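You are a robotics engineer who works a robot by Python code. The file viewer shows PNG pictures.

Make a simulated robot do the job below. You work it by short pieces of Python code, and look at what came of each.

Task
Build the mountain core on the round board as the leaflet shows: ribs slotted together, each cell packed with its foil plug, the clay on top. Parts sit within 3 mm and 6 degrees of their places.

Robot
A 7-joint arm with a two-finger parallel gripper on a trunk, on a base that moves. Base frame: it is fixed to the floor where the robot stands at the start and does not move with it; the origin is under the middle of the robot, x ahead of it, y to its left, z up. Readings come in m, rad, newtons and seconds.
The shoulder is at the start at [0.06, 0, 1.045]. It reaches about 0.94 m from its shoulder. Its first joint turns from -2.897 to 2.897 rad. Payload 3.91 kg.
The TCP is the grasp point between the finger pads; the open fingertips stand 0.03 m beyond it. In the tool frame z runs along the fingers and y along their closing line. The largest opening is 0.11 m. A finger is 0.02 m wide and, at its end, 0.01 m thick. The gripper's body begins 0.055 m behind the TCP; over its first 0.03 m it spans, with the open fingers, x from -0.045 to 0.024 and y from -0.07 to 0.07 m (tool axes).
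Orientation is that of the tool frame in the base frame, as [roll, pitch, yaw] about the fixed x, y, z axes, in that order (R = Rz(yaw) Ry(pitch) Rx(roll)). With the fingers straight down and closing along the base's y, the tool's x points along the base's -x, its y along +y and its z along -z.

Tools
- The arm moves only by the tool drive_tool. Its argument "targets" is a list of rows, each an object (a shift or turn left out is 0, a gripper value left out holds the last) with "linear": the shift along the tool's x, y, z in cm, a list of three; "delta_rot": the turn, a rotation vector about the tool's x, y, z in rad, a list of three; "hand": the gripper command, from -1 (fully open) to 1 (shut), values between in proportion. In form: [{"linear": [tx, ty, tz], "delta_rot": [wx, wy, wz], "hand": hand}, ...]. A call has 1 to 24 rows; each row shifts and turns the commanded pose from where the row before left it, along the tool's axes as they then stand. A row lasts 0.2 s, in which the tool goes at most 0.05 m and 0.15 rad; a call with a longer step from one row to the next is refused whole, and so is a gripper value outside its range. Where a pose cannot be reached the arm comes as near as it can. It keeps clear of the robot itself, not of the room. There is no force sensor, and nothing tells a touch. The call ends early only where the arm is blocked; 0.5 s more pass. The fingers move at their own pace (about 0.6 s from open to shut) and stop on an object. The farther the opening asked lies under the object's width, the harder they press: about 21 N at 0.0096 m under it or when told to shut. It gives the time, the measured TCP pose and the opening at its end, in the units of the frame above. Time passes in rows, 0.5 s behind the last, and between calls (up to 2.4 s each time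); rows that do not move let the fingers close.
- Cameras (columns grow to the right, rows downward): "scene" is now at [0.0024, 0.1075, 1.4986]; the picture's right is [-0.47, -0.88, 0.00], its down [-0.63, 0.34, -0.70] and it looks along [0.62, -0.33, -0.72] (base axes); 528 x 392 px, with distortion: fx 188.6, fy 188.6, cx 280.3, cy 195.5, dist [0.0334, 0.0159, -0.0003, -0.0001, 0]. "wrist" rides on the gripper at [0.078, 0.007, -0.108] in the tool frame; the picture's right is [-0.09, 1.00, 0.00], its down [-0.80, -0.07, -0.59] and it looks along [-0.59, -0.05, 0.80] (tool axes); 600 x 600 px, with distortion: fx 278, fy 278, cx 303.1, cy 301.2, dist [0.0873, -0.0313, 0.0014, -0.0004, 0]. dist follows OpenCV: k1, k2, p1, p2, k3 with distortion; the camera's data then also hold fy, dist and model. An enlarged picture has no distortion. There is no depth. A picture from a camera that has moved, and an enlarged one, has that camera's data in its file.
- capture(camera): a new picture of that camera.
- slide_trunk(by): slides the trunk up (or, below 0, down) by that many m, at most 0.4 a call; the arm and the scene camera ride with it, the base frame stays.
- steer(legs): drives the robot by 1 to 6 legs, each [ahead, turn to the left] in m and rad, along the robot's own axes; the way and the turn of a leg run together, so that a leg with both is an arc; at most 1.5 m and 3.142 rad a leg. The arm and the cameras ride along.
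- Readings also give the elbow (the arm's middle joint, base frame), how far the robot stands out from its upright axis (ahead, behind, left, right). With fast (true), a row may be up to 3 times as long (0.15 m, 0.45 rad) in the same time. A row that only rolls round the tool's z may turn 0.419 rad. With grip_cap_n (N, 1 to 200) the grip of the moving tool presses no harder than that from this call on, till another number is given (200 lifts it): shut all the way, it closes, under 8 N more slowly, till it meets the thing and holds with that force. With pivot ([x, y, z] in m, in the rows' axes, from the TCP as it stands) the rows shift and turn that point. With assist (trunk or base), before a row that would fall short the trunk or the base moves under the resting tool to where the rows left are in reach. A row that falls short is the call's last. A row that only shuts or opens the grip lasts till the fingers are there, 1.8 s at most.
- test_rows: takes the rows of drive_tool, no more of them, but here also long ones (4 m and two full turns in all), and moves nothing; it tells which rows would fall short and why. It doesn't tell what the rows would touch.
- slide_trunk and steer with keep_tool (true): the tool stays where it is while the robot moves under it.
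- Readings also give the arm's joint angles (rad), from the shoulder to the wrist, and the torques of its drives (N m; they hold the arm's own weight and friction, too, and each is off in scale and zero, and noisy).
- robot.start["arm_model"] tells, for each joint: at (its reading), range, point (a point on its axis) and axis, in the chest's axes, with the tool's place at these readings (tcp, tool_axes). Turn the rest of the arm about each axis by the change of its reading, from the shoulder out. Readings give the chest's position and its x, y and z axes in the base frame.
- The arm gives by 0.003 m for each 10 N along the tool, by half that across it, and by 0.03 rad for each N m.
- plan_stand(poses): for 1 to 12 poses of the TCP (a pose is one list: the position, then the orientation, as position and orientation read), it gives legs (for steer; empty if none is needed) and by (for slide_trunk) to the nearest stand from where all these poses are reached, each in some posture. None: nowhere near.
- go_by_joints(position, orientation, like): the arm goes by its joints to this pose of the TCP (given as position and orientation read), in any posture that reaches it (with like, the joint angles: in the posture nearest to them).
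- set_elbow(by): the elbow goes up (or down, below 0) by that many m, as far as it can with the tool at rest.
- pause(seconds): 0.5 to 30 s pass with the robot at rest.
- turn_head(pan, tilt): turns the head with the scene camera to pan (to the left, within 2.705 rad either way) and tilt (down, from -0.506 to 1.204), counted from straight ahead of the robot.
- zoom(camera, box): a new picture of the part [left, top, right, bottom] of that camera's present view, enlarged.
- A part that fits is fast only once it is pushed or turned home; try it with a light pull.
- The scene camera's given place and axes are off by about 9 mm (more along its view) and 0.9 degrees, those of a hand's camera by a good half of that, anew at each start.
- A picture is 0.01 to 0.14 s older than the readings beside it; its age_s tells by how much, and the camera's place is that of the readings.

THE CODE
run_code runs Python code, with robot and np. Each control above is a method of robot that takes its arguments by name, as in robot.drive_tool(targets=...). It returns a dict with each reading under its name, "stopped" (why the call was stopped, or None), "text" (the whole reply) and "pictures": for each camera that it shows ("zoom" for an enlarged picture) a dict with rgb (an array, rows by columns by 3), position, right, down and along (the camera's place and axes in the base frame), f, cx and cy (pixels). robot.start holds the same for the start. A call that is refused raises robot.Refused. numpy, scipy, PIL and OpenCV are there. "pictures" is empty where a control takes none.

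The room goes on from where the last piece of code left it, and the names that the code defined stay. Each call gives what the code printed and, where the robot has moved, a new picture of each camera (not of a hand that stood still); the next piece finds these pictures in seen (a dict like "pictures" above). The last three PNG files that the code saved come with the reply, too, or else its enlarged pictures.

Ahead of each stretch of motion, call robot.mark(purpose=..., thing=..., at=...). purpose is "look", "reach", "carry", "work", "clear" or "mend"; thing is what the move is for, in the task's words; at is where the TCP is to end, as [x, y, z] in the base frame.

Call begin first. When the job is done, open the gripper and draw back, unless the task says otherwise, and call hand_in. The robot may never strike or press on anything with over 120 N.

Request:
begin()

```text
The code runs in /workdir/runs/start0.
clock: 0.0
position: [0.1977, -0.2754, 1.1305]
orientation: [3.141, 0.0, 3.141]
width: 0.1099
joint angles: [0.173, -0.274, -0.771, 2.117, -0.202, 1.23, -0.857]
joint torques: [-0.32, -1.32, 2.12, -6.19, -0.03, 0.1, 0.0]
elbow: [-0.0195, -0.0125, 1.4172]
trunk travel left (down, up): [-0.49, 0.12]
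robot x, y, heading: [-0.0015, 0.0005, 0.004]
stands out: [0.253, 0.25, 0.258, 0.346]
chest position: [-0.0004, 0.0002, 1.0446]
chest axes: [[1.0, 0.0, 0.0], [0.0, 1.0, 0.0], [0.0, 0.0, 1.0]]
head pan, tilt: [-0.494, 0.798]
at 0 s; pictures: scene, wrist
```

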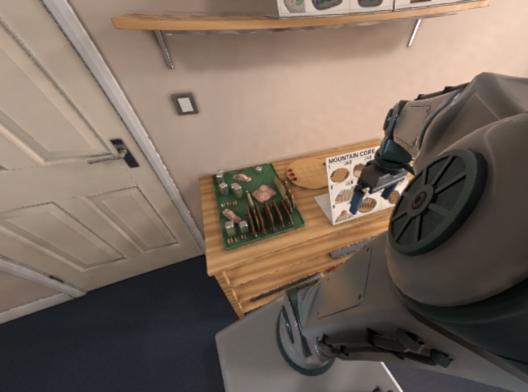

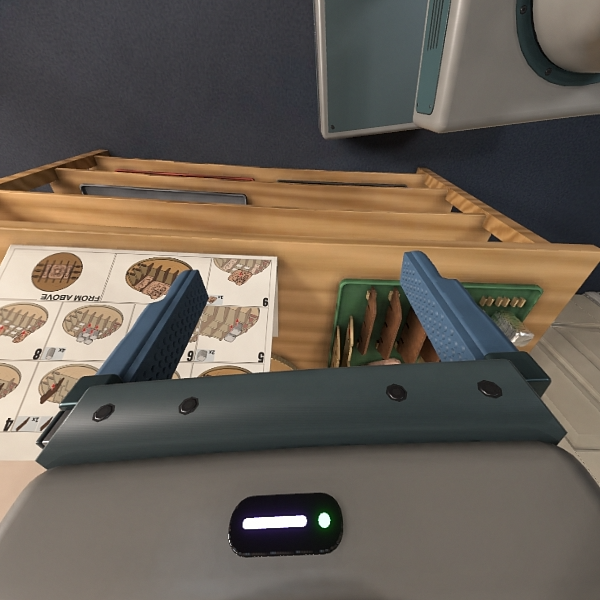

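```python
print(robot.start.keys())
print(robot.start['arm_model'])
for k,v in robot.start['pictures'].items():
    print(k,{a:b for a,b in v.items() if a!='rgb'})
r=robot.zoom(camera='scene',box=[200,140,320,260])
r=robot.zoom(camera='scene',box=[310,135,420,245])
r=robot.zoom(camera='wrist',box=[0,200,300,500])
print(r['text'])
```

```text
dict_keys(['stopped', 'text', 'clock', 'position', 'orientation', 'width', 'joint angles', 'joint torques', 'elbow', 'trunk travel left (down, up)', 'robot x, y, heading', 'stands out', 'chest position', 'chest axes', 'head pan, tilt', 'pictures', 'arm_model'])
{'at': [0.17314, -0.27454, -0.77074, 2.11778, -0.20176, 1.22976, -0.85678], 'range': [[-2.86234, 2.86234], [-1.46608, 2.05949], [-2.56563, 2.56563], [0.03491, 2.56563], [-2.86234, 2.86234], [-2.00713, 2.00713], [-3.00197, 3.00197]], 'point': [[0.06, 0.0, -0.1599], [0.06, 0.0, 0.0001], [0.0296, 0.0053, 0.1098], [-0.0202, -0.0127, 0.3732], [0.0513, -0.1068, 0.3706], [0.1982, -0.2763, 0.291], [0.1982, -0.2762, 0.221]], 'axis': [[0.0, 0.0, -1.0], [0.1723, 0.985, 0.0], [-0.267, 0.0467, 0.9626], [0.7842, 0.5911, 0.1888], [0.6173, -0.7121, -0.3346], [0.7556, 0.655, 0.0], [0.0, 0.0001, -1.0]], 'slides': [False, False, False, False, False, False, False], 'tcp': [0.1982, -0.2762, 0.086], 'tool_axes': [[-1.0, -0.0001, 0.0], [-0.0001, 1.0, 0.0001], [0.0, 0.0001, -1.0]]}
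scene {'position': array([0.0024, 0.1075, 1.4986]), 'right': array([-0.4746, -0.8802,  0.    ]), 'down': array([-0.6296,  0.3395, -0.6988]), 'along': array([ 0.6151, -0.3317, -0.7153]), 'f': 188.6, 'cx': 280.3, 'cy': 195.5, 'fy': 188.6, 'dist': array([ 0.0334,  0.0159, -0.0003, -0.0001,  0.    ]), 'model': 'radial', 'age_s': 0.02}
wrist {'position': array([ 0.1203, -0.2692,  1.2396]), 'right': array([ 0.0881,  0.9961, -0.001 ]), 'down': array([ 0.8014, -0.0704,  0.594 ]), 'along': array([ 0.5916, -0.0531, -0.8045]), 'f': 278.0, 'cx': 303.1, 'cy': 301.2, 'fy': 278.0, 'dist': array([ 0.0873, -0.0313,  0.0014, -0.0004,  0.    ]), 'model': 'radial', 'age_s': 0.039}
2.06 times; it has an f, cx and cy of its own
at 0 s; pictures: 002_zoom.png, 003_zoom.png, 004_zoom.png
```

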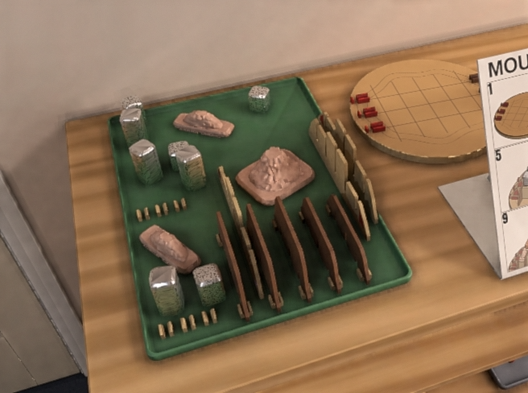

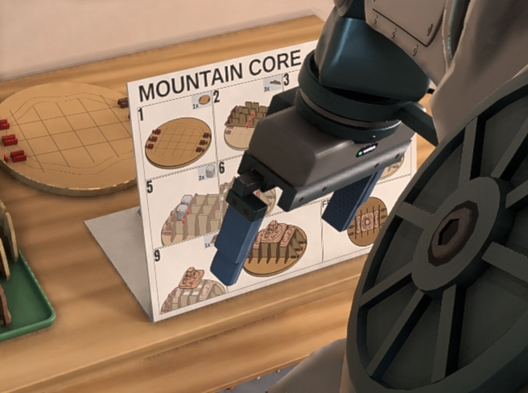

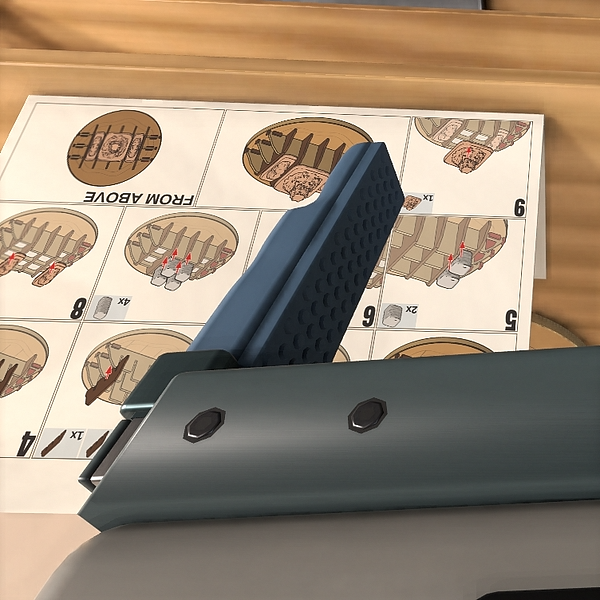

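```python
r=robot.zoom(camera='scene',box=[210,185,300,255])
r=robot.zoom(camera='scene',box=[210,152,300,219])
r=robot.zoom(camera='scene',box=[275,135,365,202])
print(r['text'], {a:b for a,b in r['pictures']['zoom'].items() if a!='rgb'})
```

```text
5.88 times; it has an f, cx and cy of its own {'position': array([0.0024, 0.1075, 1.4986]), 'right': array([-0.4746, -0.8802,  0.    ]), 'down': array([-0.6296,  0.3395, -0.6988]), 'along': array([ 0.6151, -0.3317, -0.7153]), 'f': 1108.9, 'cx': 32.2, 'cy': 354.4, 'age_s': 0.02}
at 0 s; pictures: 005_zoom.png, 006_zoom.png, 007_zoom.png
```

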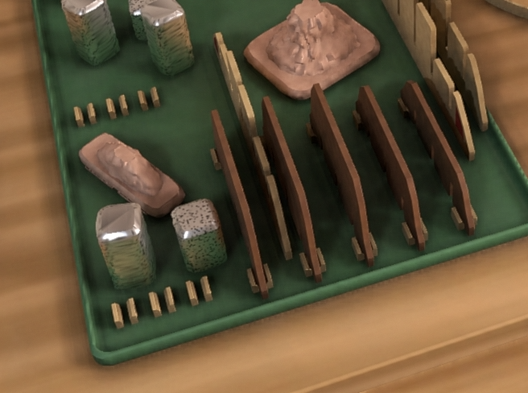

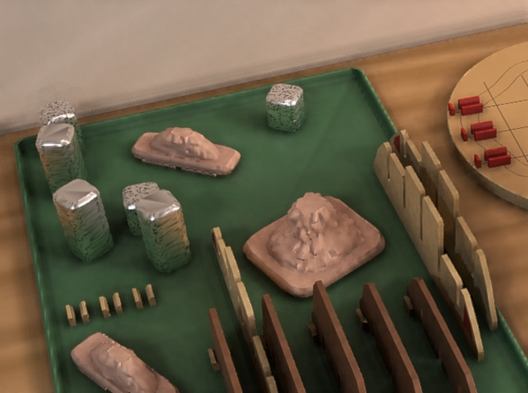

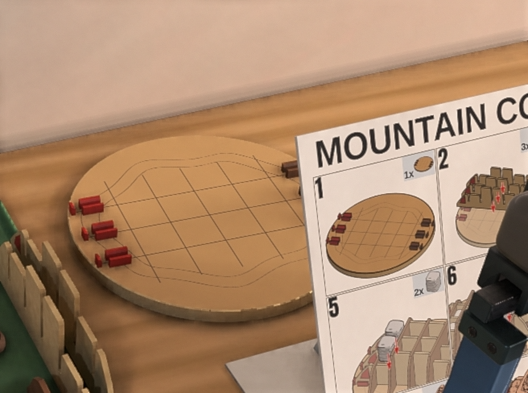

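```python
import cv2, os, pickle
from PIL import Image
from scipy.spatial.transform import Rotation as Rot
print(os.listdir('.'))
def camR(c): 
    R=np.array([c['right'],c['down'],c['along']]).T
    u,_,vt=np.linalg.svd(R); return u@vt
def Kof(c): return np.array([[c['f'],0,c['cx']],[0,c.get('fy',c['f']),c['cy']],[0,0,1.]])
def dist(c): return np.array(c.get('dist',np.zeros(5)),float)
def ray(c,u,v):
    p=cv2.undistortPoints(np.array([[[u,v]]],float),Kof(c),dist(c))[0,0]
    d=camR(c)@np.array([p[0],p[1],1.]); return np.array(c['position']),d/np.linalg.norm(d)
def proj(c,P):
    P=np.atleast_2d(P); Q=(P-c['position'])@camR(c)
    return cv2.projectPoints(Q,np.zeros(3),np.zeros(3),Kof(c),dist(c))[0][:,0]
def onz(c,u,v,z):
    o,d=ray(c,u,v); return o+d*(z-o[2])/d[2]
def tri(*obs):
    A=np.zeros((3,3));b=np.zeros(3)
    rs=[ray(*o) for o in obs]
    for o,d in rs:
        M=np.eye(3)-np.outer(d,d);A+=M;b+=M@o
    P=np.linalg.solve(A,b)
    return P,[round(float(np.linalg.norm(np.cross(P-o,d))),4) for o,d in rs]
S0=robot.start['pictures']['scene'];W0=robot.start['pictures']['wrist']
zA=robot.zoom(camera='scene',box=[200,140,320,260])['pictures']['zoom']
zB=robot.zoom(camera='scene',box=[310,135,420,245])['pictures']['zoom']
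zC=robot.zoom(camera='wrist',box=[300,230,600,400])['pictures']['zoom']
np.set_printoptions(precision=4,suppress=True,linewidth=160)
print('tray near right',tri((zA,409,276),(W0,342,282)))
print('tray near left',tri((zA,152,356),(W0,541,288)))
print('leaflet bottom left',tri((zB,154,321),(W0,277,257)))
```

```text
['now.json', '.link', '.new', '.mark', '.shown', 'printed.txt', 'pics']
tray near right (array([ 0.3919, -0.2228,  0.8113]), [0.0053, 0.0053])
tray near left (array([0.4352, 0.1196, 0.8163]), [0.0029, 0.0029])
leaflet bottom left (array([ 0.3316, -0.333 ,  0.8092]), [0.0064, 0.0064])
at 0 s; pictures: 008_zoom.png, 009_zoom.png, 010_zoom.png
```

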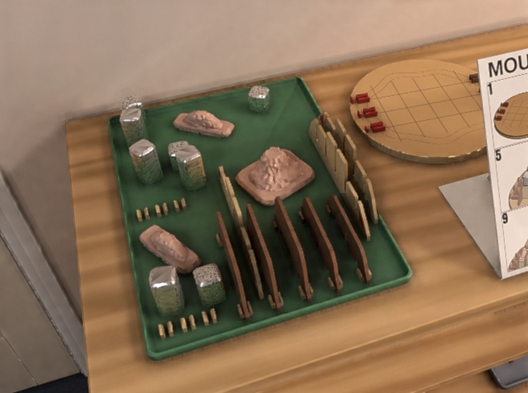

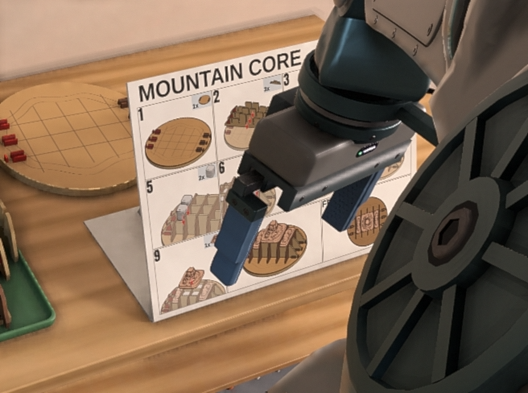

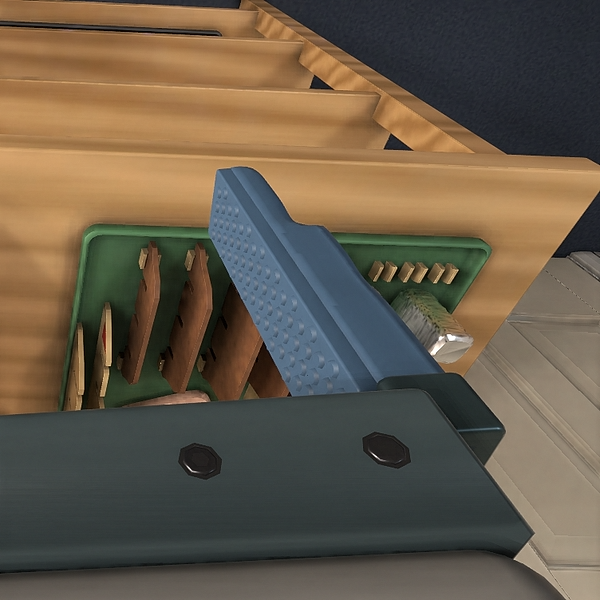

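```python
for n,(u,v) in dict(trayNR=(409,276),trayNL=(152,356),trayFL=(109,118),trayFR=(302,77),boardL=(350,100),boardNear=(430,158),boardFar=(415,59),redclip=(369,113),tabFL=(66,121),tabNL=(88,392),peak=(276,180),leafback=(438,185)).items():
    print(n,onz(zA,u,v,0.815))
for n,(u,v) in dict(leafBL=(154,321),leafbot=(350,268),back=(84,221)).items():
    print(n,onz(zB,u,v,0.81))
print(onz(W0,12,244,0.81),onz(W0,277,257,0.81))
for z in (0.95,1.0,1.05): print(z,onz(zB,127,82,z),onz(zB,318,40,z))
S=robot.start['arm_model']
def fk(q,chest=np.array([-0.0004,0.0002,1.0446]),Rc=np.eye(3)):
    T=np.eye(4);pts=[]
    for i in range(7):
        a=np.array(S['axis'][i]);a=a/np.linalg.norm(a);p=np.array(S['point'][i])
        pts.append(chest+Rc@(T[:3,:3]@p+T[:3,3]))
        R=Rot.from_rotvec(a*(q[i]-S['at'][i])).as_matrix()
        M=np.eye(4);M[:3,:3]=R;M[:3,3]=p-R@p
        T=T@M
    p=chest+Rc@(T[:3,:3]@np.array(S['tcp'])+T[:3,3])
    return p,Rc@T[:3,:3]@np.array(S['tool_axes']).T,pts
print(fk(robot.start['joint angles']))
Image.fromarray(W0['rgb']).rotate(180).resize((1200,1200),Image.LANCZOS).save('w.png')
Image.fromarray(S0['rgb']).resize((1320,980),Image.LANCZOS).save('s.png')
```

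```text
trayNR [ 0.3838 -0.219   0.815 ]
trayNL [0.4327 0.1199 0.815 ]
trayFL [0.9041 0.0514 0.815 ]
trayFR [ 0.8524 -0.2925  0.815 ]
boardL [ 0.751  -0.3368  0.815 ]
boardNear [ 0.5606 -0.3759  0.815 ]
boardFar [ 0.8014 -0.5085  0.815 ]
redclip [ 0.7041 -0.3479  0.815 ]
tabFL [0.931 0.118 0.815]
tabNL [0.4233 0.1988 0.815 ]
peak [ 0.6328 -0.1379  0.815 ]
leafback [ 0.505  -0.3522  0.815 ]
leafBL [ 0.3242 -0.3302  0.81  ]
leafbot [ 0.2681 -0.6136  0.81  ]
back [ 0.5063 -0.3538  0.81  ]
[ 0.2824 -0.7483  0.81  ] [ 0.3384 -0.3338  0.81  ]
0.95 [ 0.5982 -0.4712  0.95  ] [ 0.549  -0.7957  0.95  ]
1.0 [ 0.5439 -0.4184  1.    ] [ 0.4992 -0.7134  1.    ]
1.05 [ 0.4896 -0.3657  1.05  ] [ 0.4494 -0.631   1.05  ]
(array([ 0.1978, -0.2762,  1.1307]), array([[-1.    , -0.0001, -0.0004],
       [-0.0001,  1.    , -0.0003],
       [ 0.0004, -0.0003, -1.    ]]), [array([0.0596, 0.0002, 0.8847]), array([0.0596, 0.0002, 1.0447]), array([0.0293, 0.0055, 1.1544]), array([-0.0204, -0.0126,  1.4178]), array([ 0.0511, -0.1067,  1.4153]), array([ 0.1979, -0.2762,  1.3357]), array([ 0.1979, -0.2762,  1.2657])])
at 0 s; pictures: w.png, s.png
```

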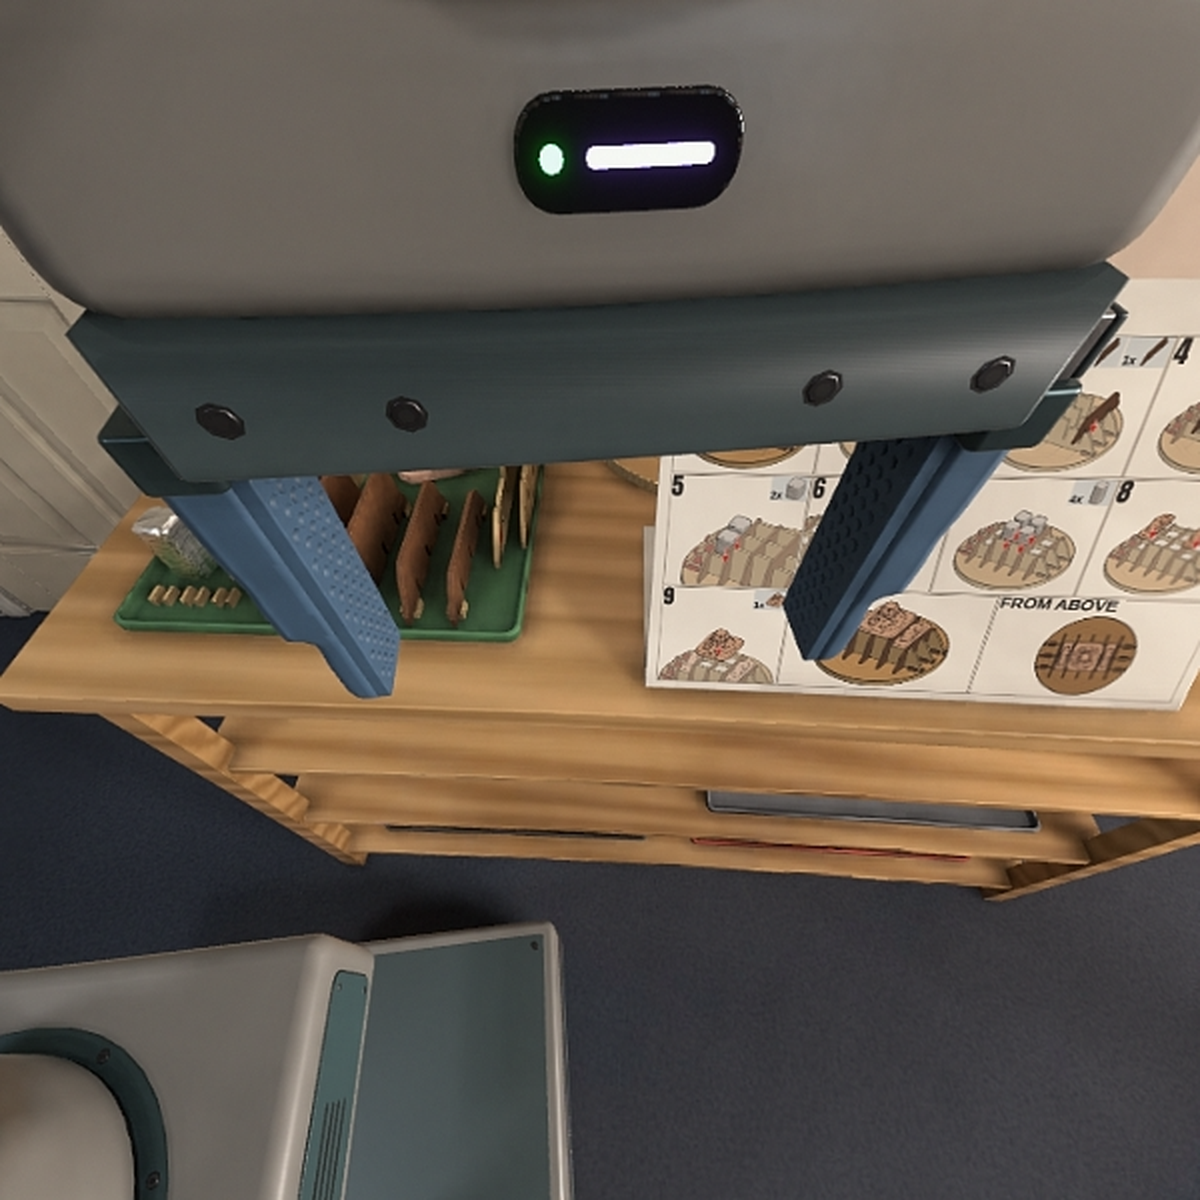

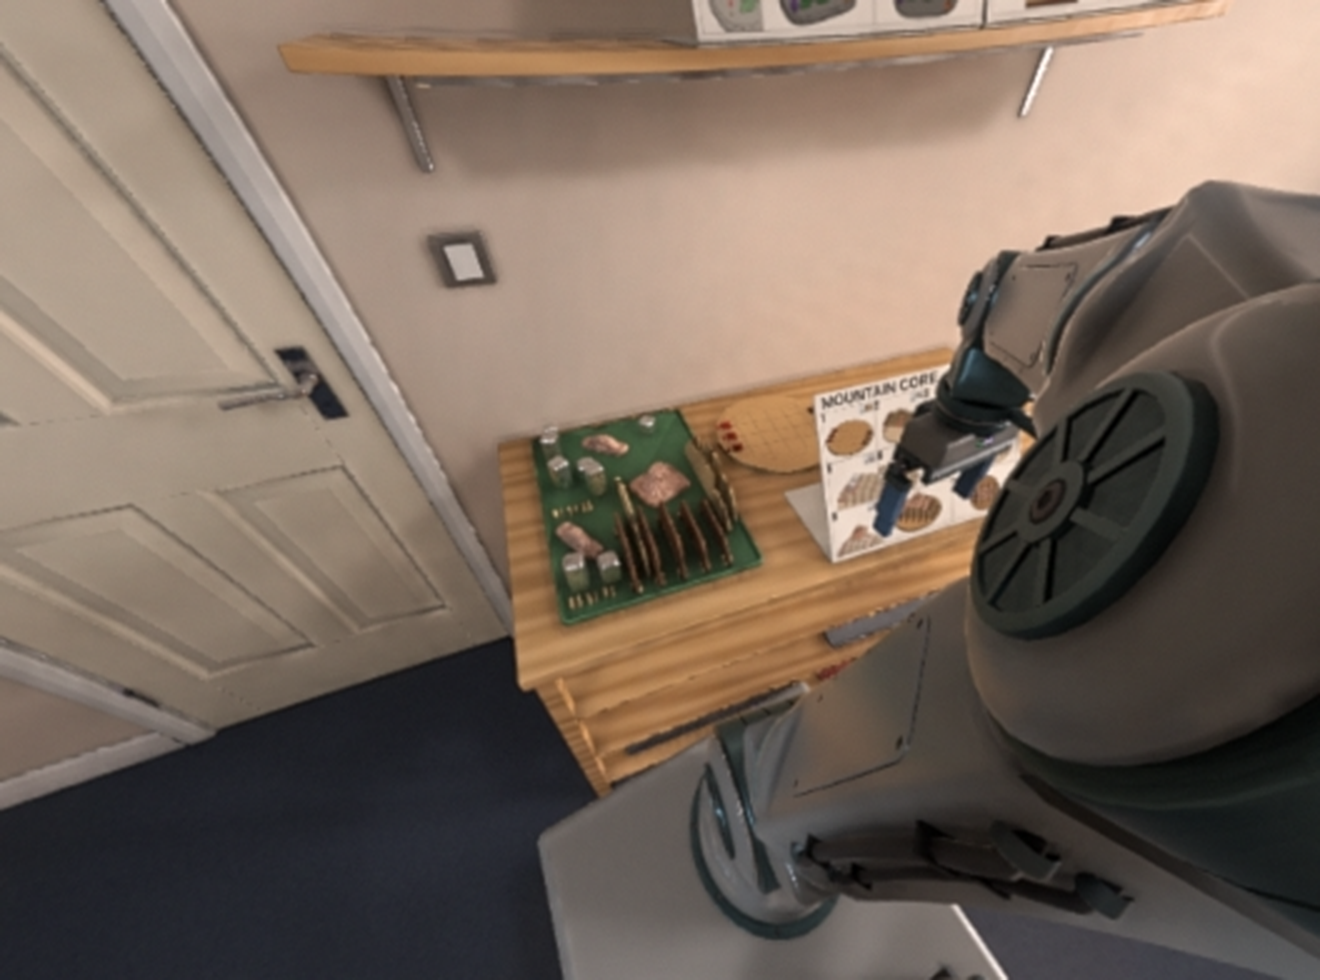

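```python
def Z(cam,box): return robot.zoom(camera=cam,box=[float(b) for b in box])['pictures']['zoom']
def sv(name,img,scale=1,rot=False):
    im=Image.fromarray(np.ascontiguousarray(img))
    if rot: im=im.rotate(180)
    if scale!=1: im=im.resize((int(im.width*scale),int(im.height*scale)),Image.LANCZOS)
    im.save(name)
def grid(ims,n):
    rows=[np.hstack(ims[i:i+n]) for i in range(0,len(ims),n)]
    return np.vstack(rows)
a=[Z('wrist',b)['rgb'][::-1,::-1] for b in ([175,295,275,395],[40,290,140,390],[190,240,290,340],[10,230,110,330])]
sv('a.png',grid(a,2))
a=[Z('wrist',b)['rgb'][::-1,::-1] for b in ([0,350,100,450],[0,280,100,380],[105,235,205,335],[0,235,100,335])]
sv('b.png',grid(a,2))
```

```text
at 0 s; pictures: a.png, b.png
```

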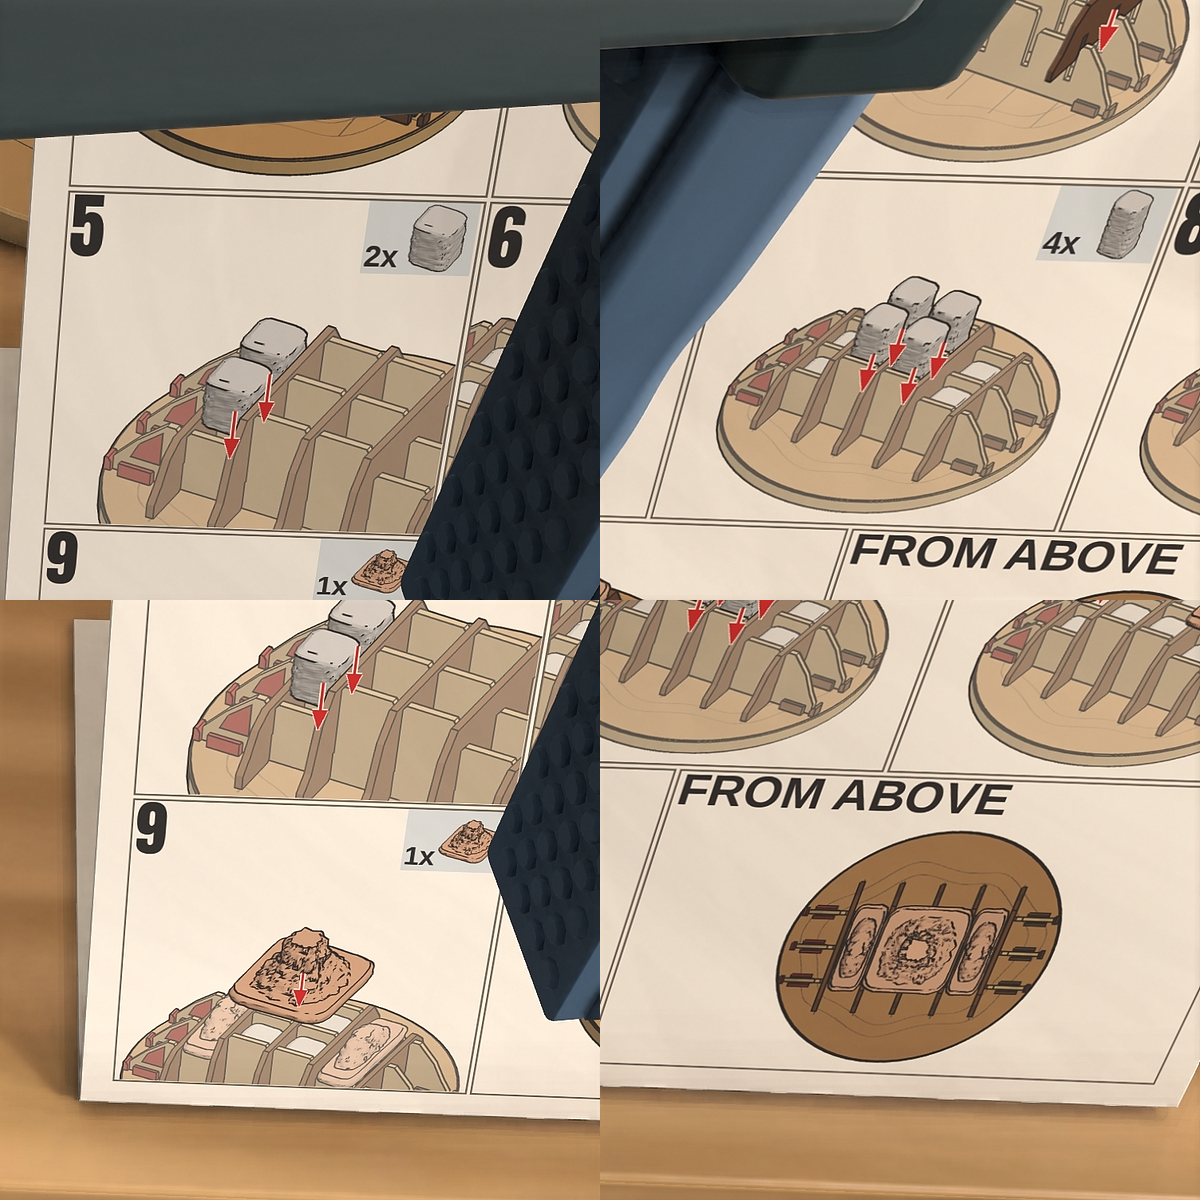

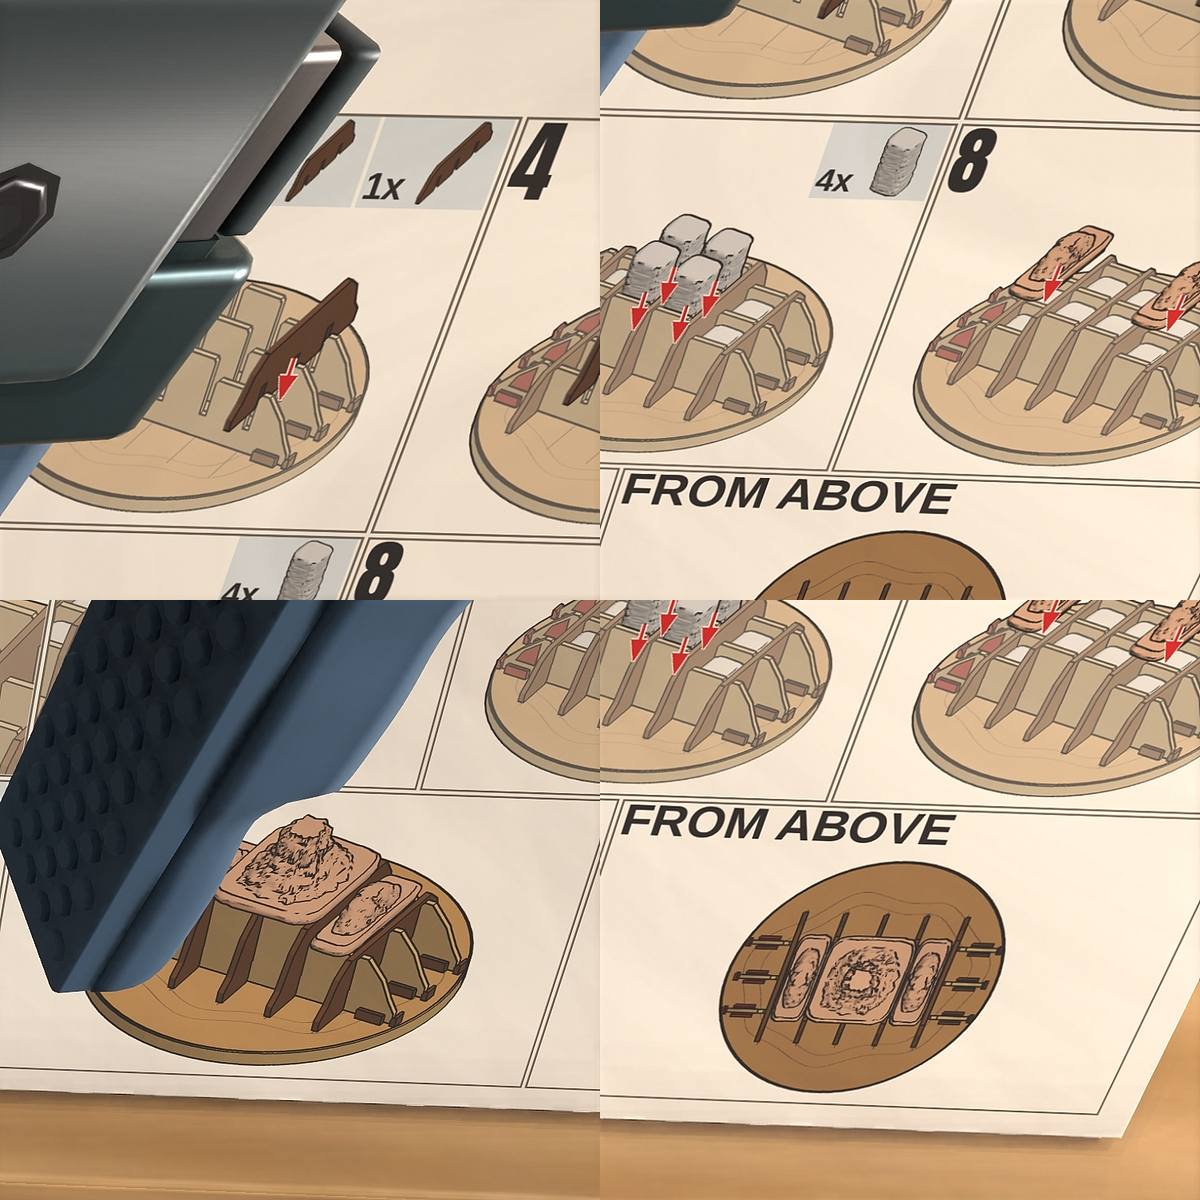

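```python
z1=Z('scene',[190,245,280,312]); z2=Z('wrist',[500,200,600,300]); z3=Z('wrist',[380,130,480,230])
sv('a.png',z1['rgb'],2); sv('b.png',np.hstack([z2['rgb'],z3['rgb']]))
for u,v in [(0,229),(150,233),(300,238),(450,242),(598,246)]: print(onz(W0,u,v,0.805))
print('leg feet',onz(W0,420,168,0.0),onz(W0,107,150,0.0))
print('base corner',onz(W0,322,138,0.25),onz(W0,322,138,0.3),onz(W0,322,138,0.2))
down=[np.pi,0,np.pi-0.135]
poses=[[0.68,-0.45,0.88]+down,[0.72,-0.52,0.88]+down,[0.5,0.08,0.86]+down,[0.8,-0.21,0.86]+down,[0.79,-0.09,0.86]+down,[0.83,0.04,0.86]+down]
for ps in (poses,poses[:5],poses[:3]):
    try: print(robot.plan_stand(poses=ps)['text'])
    except Exception as e: print(e)
```

```text
[ 0.2589 -0.7546  0.805 ]
[ 0.2821 -0.5313  0.805 ]
[ 0.3096 -0.2915  0.805 ]
[ 0.3402 -0.0464  0.805 ]
[0.3704 0.186  0.805 ]
leg feet [0.4107 0.1748 0.    ] [ 0.248  -1.0352  0.    ]
base corner [ 0.2392 -0.223   0.25  ] [ 0.2332 -0.2253  0.3   ] [ 0.2452 -0.2206  0.2   ]
legs: None
by: None
legs: None
by: None
legs: [[0.0, -1.571], [0.3, 0.0], [0.0, 1.571]]
by: 0.0
at 0 s; pictures: scene, wrist, a.png, b.png
```

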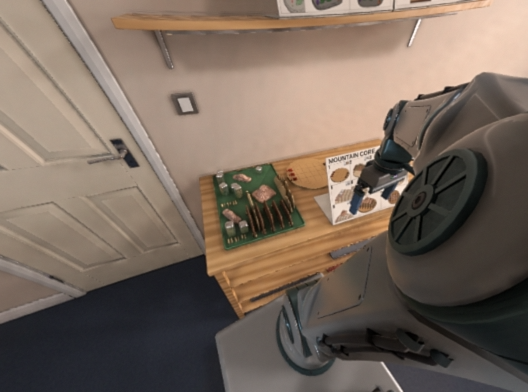

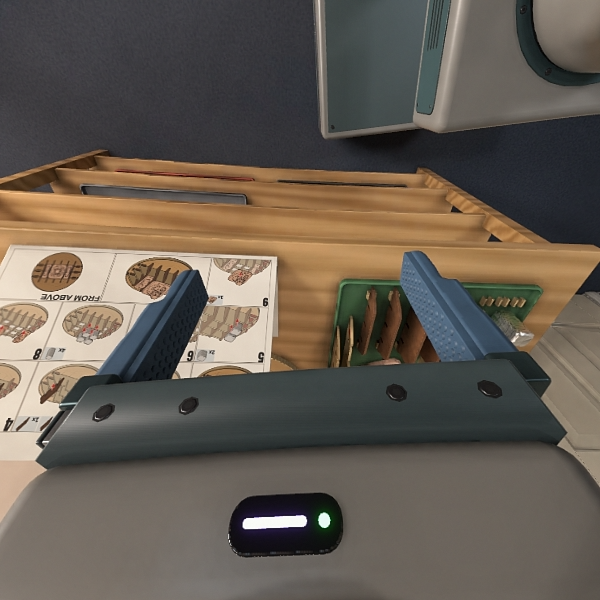

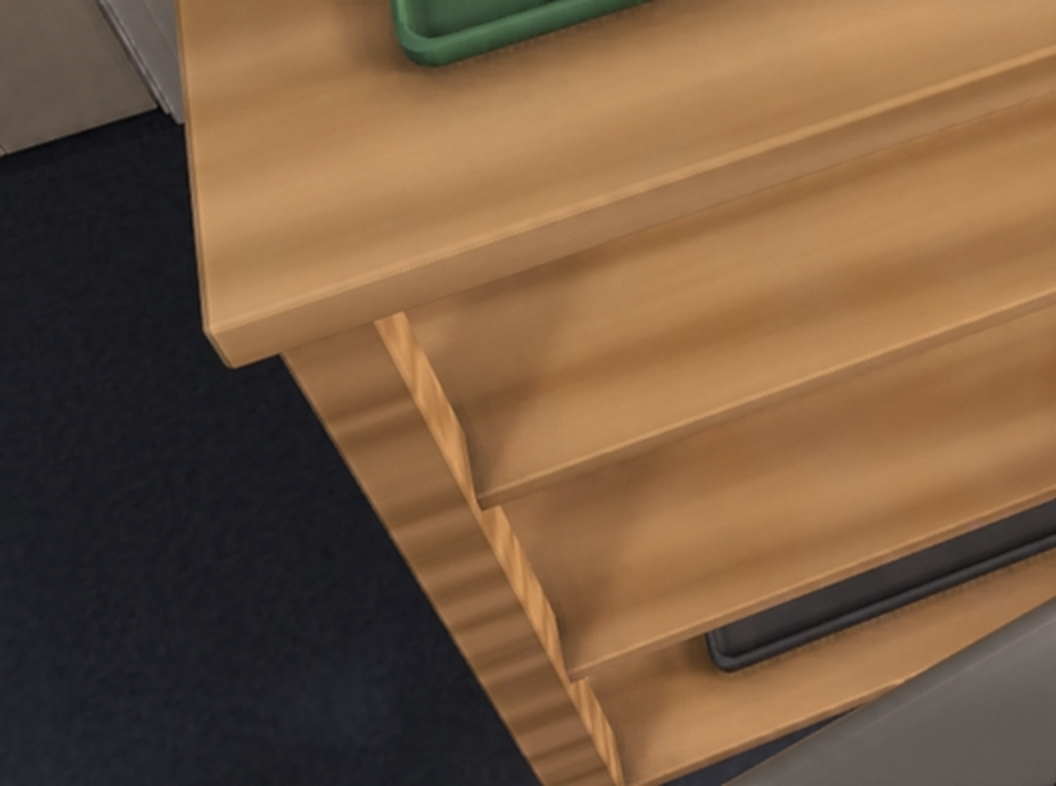

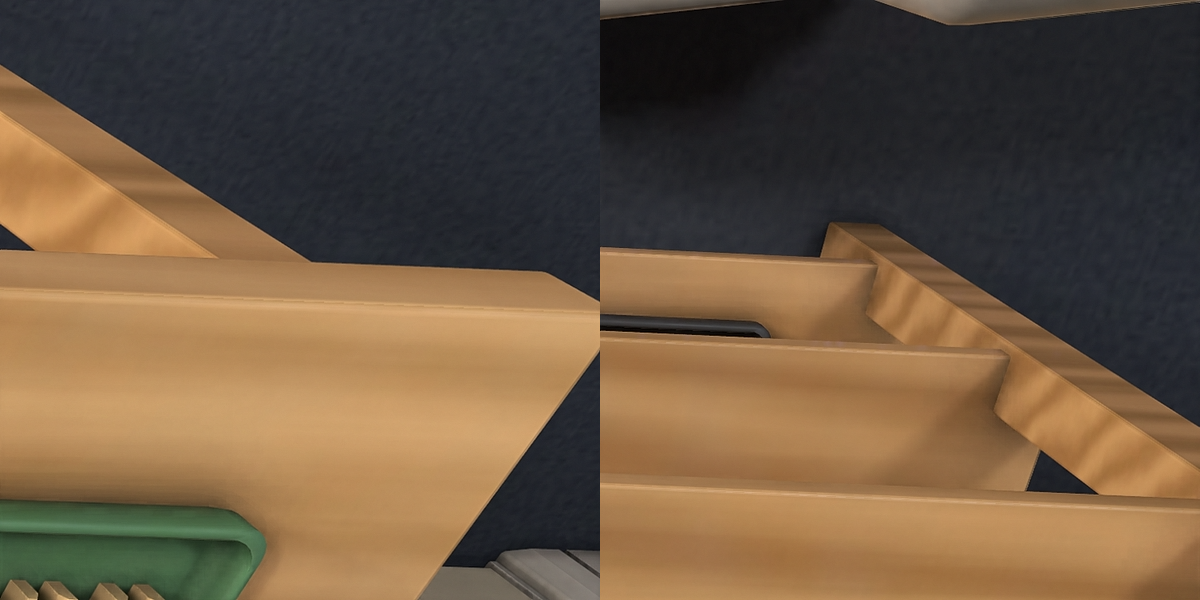

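```python
def mosaic(cam,box,k=6):
    W,H=(600,600) if cam=='wrist' else (528,392)
    f0=278. if cam=='wrist' else 188.6
    w,h=W/k,H/k
    ov=0.86 if cam=='wrist' else 0.9
    nx=max(1,int(np.ceil((box[2]-box[0]-w)/(w*ov)))+1); ny=max(1,int(np.ceil((box[3]-box[1]-h)/(h*ov)))+1)
    xs=np.linspace(box[0],max(box[0],box[2]-w),nx); ys=np.linspace(box[1],max(box[1],box[3]-h),ny)
    zs=[Z(cam,[x,y,x+w,y+h]) for y in ys for x in xs]
    f=f0*k
    x0=min(-z['cx']/z['f']*f for z in zs); y0=min(-z['cy']/z['f']*f for z in zs)
    x1=max((W-z['cx'])/z['f']*f for z in zs); y1=max((H-z['cy'])/z['f']*f for z in zs)
    OW,OH=int(x1-x0),int(y1-y0)
    acc=np.zeros((OH,OW,3),np.float32);wt=np.zeros((OH,OW),np.float32)
    ww=np.minimum(np.minimum(np.arange(W)+1,W-np.arange(W))[None,:],np.minimum(np.arange(H)+1,H-np.arange(H))[:,None]).astype(np.float32)**2
    for z in zs:
        s=f/z['f']
        M=np.array([[s,0,-z['cx']*s-x0],[0,s,-z['cy']*s-y0]])
        a=cv2.warpAffine(z['rgb'].astype(np.float32),M,(OW,OH),flags=cv2.INTER_CUBIC,borderMode=cv2.BORDER_REPLICATE)
        b=cv2.warpAffine(ww,M,(OW,OH))
        acc+=a*b[...,None];wt+=b
    rgb=np.clip(acc/np.maximum(wt,1e-6)[...,None],0,255).astype(np.uint8)
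    z=zs[0]
    return dict(rgb=rgb,f=f,cx=-x0,cy=-y0,position=z['position'],right=z['right'],down=z['down'],along=z['along'],cam=cam,fs=[q['f'] for q in zs])
import time
V={}
t=time.time()
V['s0']=mosaic('scene',[195,135,420,275]); print(time.time()-t,V['s0']['rgb'].shape,V['s0']['fs'])
V['w0']=mosaic('wrist',[0,225,600,440],4); print(time.time()-t,V['w0']['rgb'].shape,V['w0']['fs'])
sv('a.png',V['s0']['rgb'])
TH=-0.133
def simlegs(legs,st=(0,0,0.004-TH)):
    u,v,h=st; mx=0
    for a,tn in legs:
        for i in range(100):
            h+=tn/200;u+=a/100*np.cos(h);v+=a/100*np.sin(h);h+=tn/200
            mx=max(mx,u+0.253*abs(np.cos(h))+0.258*abs(np.sin(h)))
        print(round(u,3),round(v,3),round(h,3),'max',round(mx,3))
simlegs([[-0.16,-0.80],[0.16,0],[0.10,0.663]])
simlegs([[-0.15,-0.3],[0,-0.55],[0.15,0],[0.10,0.713]])
simlegs([[-0.16,0],[0,-0.75],[0.15,0],[0.13,0.613]])
```

```text
8.266941547393799 (836, 1336, 3) [1137.9, 1136.1, 1140.7, 1133.9, 1133.9, 1137.9, 1140.1, 1136.1, 1142.0]
21.808046102523804 (850, 2304, 3) [1142.3, 1120.6, 1118.3, 1120.1, 1139.8, 1154.0, 1135.0, 1118.9, 1134.4, 1151.6]
-0.15 0.04 -0.663 max 0.283
-0.024 -0.058 -0.663 max 0.334
0.069 -0.09 -0.0 max 0.343
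-0.149 0.002 -0.163 max 0.284
-0.149 0.002 -0.713 max 0.284
-0.036 -0.096 -0.713 max 0.324
0.056 -0.13 0.0 max 0.335
-0.159 -0.022 0.137 max 0.284
-0.159 -0.022 -0.613 max 0.284
-0.036 -0.108 -0.613 max 0.32
0.086 -0.147 -0.0 max 0.343
at 0 s; pictures: a.png
```

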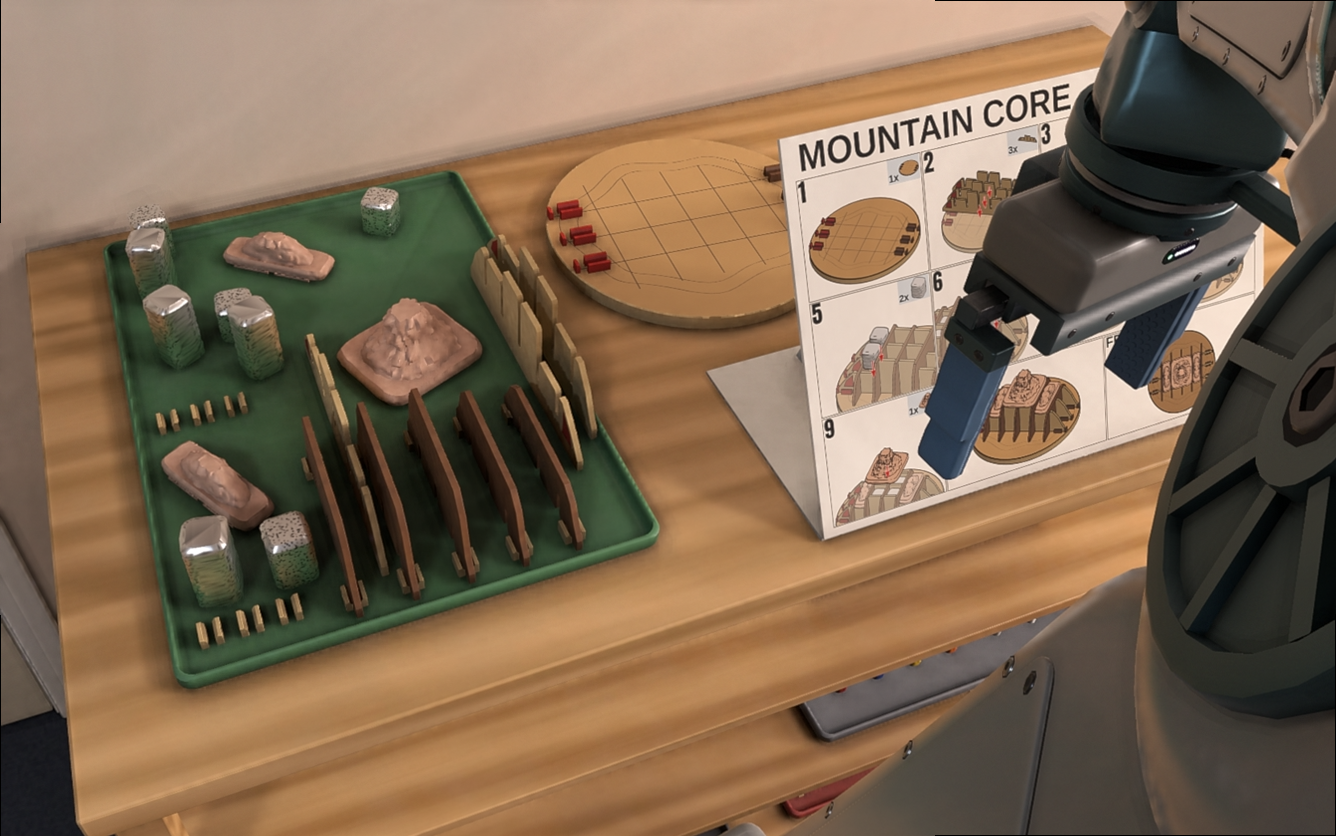

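```python
robot.mark(purpose='look',thing='floor behind the robot',at=[0.198,-0.275,1.13])
r=robot.turn_head(pan=2.6,tilt=1.0); print(r['text'])
```

```text
clock: 3.1
position: [0.1977, -0.2754, 1.1305]
orientation: [3.141, 0.0, 3.141]
width: 0.1099
joint angles: [0.173, -0.274, -0.771, 2.117, -0.202, 1.23, -0.857]
joint torques: [-0.19, -0.89, 2.61, -6.03, 0.04, 0.07, -0.01]
elbow: [-0.0195, -0.0125, 1.4172]
trunk travel left (down, up): [-0.49, 0.12]
robot x, y, heading: [-0.0015, 0.0005, 0.004]
stands out: [0.253, 0.25, 0.275, 0.346]
chest position: [-0.0004, 0.0002, 1.0446]
chest axes: [[1.0, 0.0, 0.0], [0.0, 1.0, 0.0], [0.0, 0.0, 1.0]]
head pan, tilt: [2.601, 0.998]
at 3 s; pictures: scene, wrist
```

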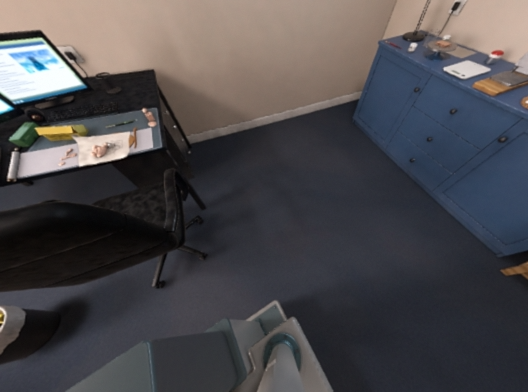

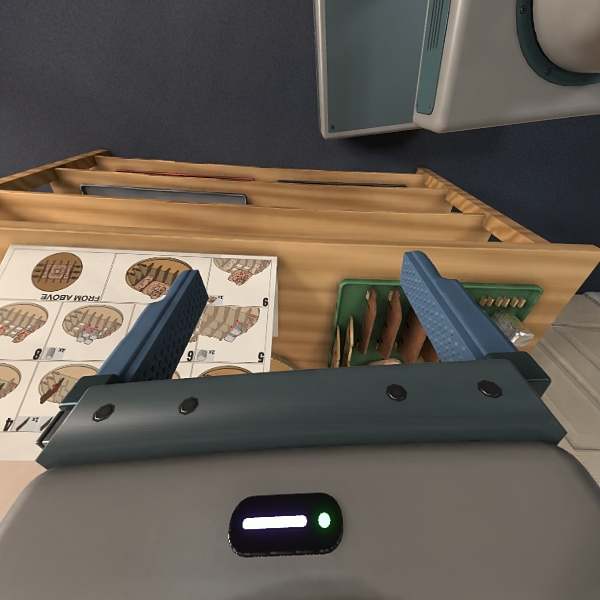

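```python
c=seen['scene']
for n,(u,v),zs in [('wheel',(158,286),[0.02]),('wheel2',(203,257),[0.02]),('back low',(180,247),[0.45,0.55,0.65]),('back edge',(90,277),[0.6,0.8,0.9]),('back top',(0,292),[0.8,0.95,1.05]),('bin',(50,320),[0,0.1]),('bin top',(22,315),[0.3])]:
    print(n,[onz(c,u,v,z) for z in zs])
z=Z('scene',[0,160,300,383]); sv('a.png',z['rgb'],2)
```

```text
wheel [array([-0.7458, -0.4326,  0.02  ])]
wheel2 [array([-0.7753, -0.1118,  0.02  ])]
back low [array([-0.7064, -0.1119,  0.45  ]), array([-0.6517, -0.0826,  0.55  ]), array([-0.5971, -0.0534,  0.65  ])]
back edge [array([-0.6901, -0.4072,  0.6   ]), array([-0.5659, -0.2719,  0.8   ]), array([-0.5037, -0.2042,  0.9   ])]
back top [array([-0.6532, -0.469 ,  0.8   ]), array([-0.5408, -0.3241,  0.95  ]), array([-0.4658, -0.2275,  1.05  ])]
bin [array([-0.907 , -1.0023,  0.    ]), array([-0.8554, -0.9219,  0.1   ])]
bin top [array([-0.8476, -0.8608,  0.3   ])]
at 3 s; pictures: a.png
```

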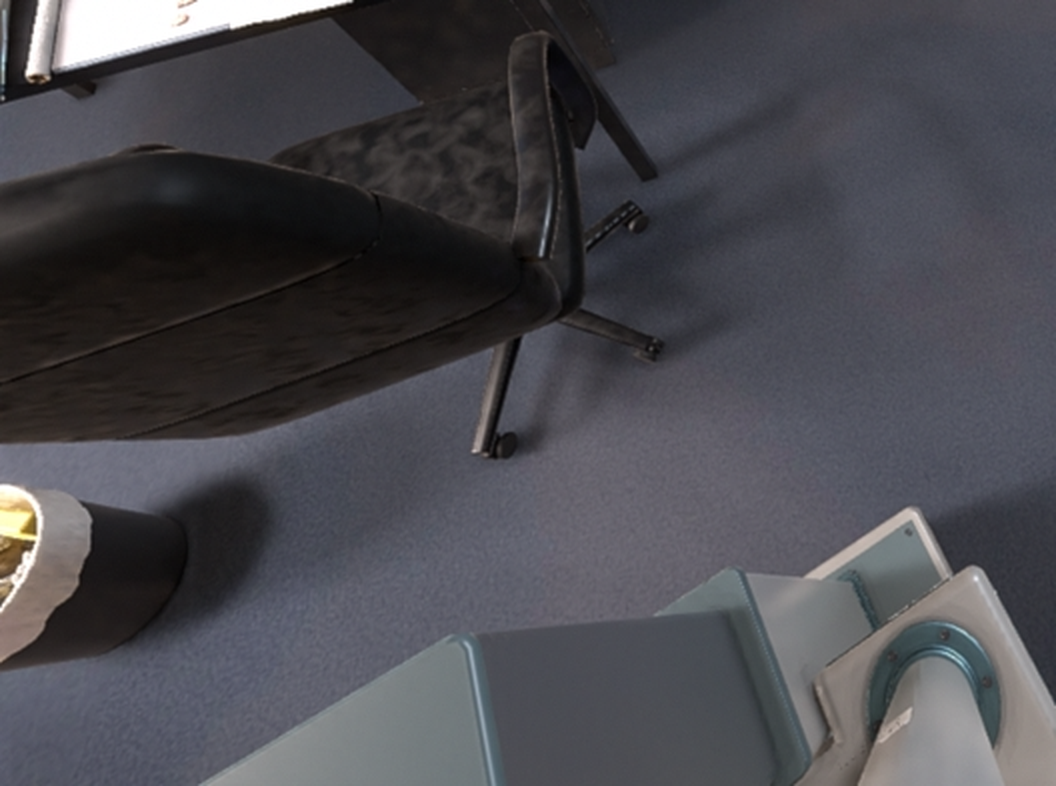

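```python
legs=[[-0.12,0],[0,-0.80],[0.125,0],[0.11,0.663]]
simlegs(legs)
robot.mark(purpose='reach',thing='ribs on the tray and the round board',at=[0.23,-0.44,1.23])
r=robot.turn_head(pan=-0.25,tilt=0.85)
r=robot.steer(legs=legs); print(r['text'])
```

```text
-0.119 -0.016 0.137 max 0.285
-0.119 -0.016 -0.663 max 0.285
-0.02 -0.093 -0.663 max 0.338
0.082 -0.128 -0.0 max 0.351
clock: 12.0
position: [0.22, -0.4446, 1.1307]
orientation: [-3.141, 0.001, 2.99]
width: 0.1099
joint angles: [0.173, -0.274, -0.771, 2.117, -0.201, 1.229, -0.857]
joint torques: [-0.22, -1.5, 1.97, -6.25, 0.11, -0.01, -0.04]
elbow: [0.0419, -0.151, 1.4153]
trunk travel left (down, up): [-0.49, 0.12]
robot x, y, heading: [0.0655, -0.1403, -0.156]
stands out: [0.253, 0.256, 0.258, 0.346]
chest position: [0.0649, -0.1415, 1.046]
chest axes: [[0.9884, -0.1516, 0.0002], [0.1516, 0.9884, 0.0], [-0.0002, 0.0, 1.0]]
head pan, tilt: [-0.25, 0.848]
at 12 s; pictures: scene, wrist
```

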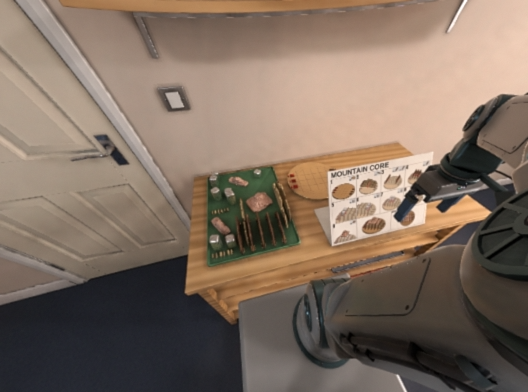

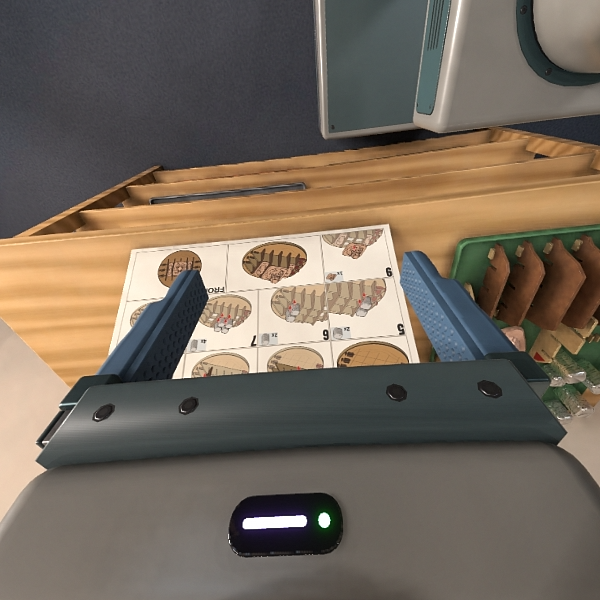

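```python
RD={}
RD['w0']=robot.start; RD['w1']=r
V['s1']=mosaic('scene',[200,145,440,270])
V['w1']=mosaic('wrist',[100,215,600,430],6)
sv('a.png',V['s1']['rgb'])
im=V['w1']['rgb'][::-1,::-1]; print(im.shape)
sv('b.png',im[:,1150:2950]); sv('c.png',im[:,:1150])
```

```text
(1278, 2890, 3)
at 12 s; pictures: a.png, b.png, c.png
```

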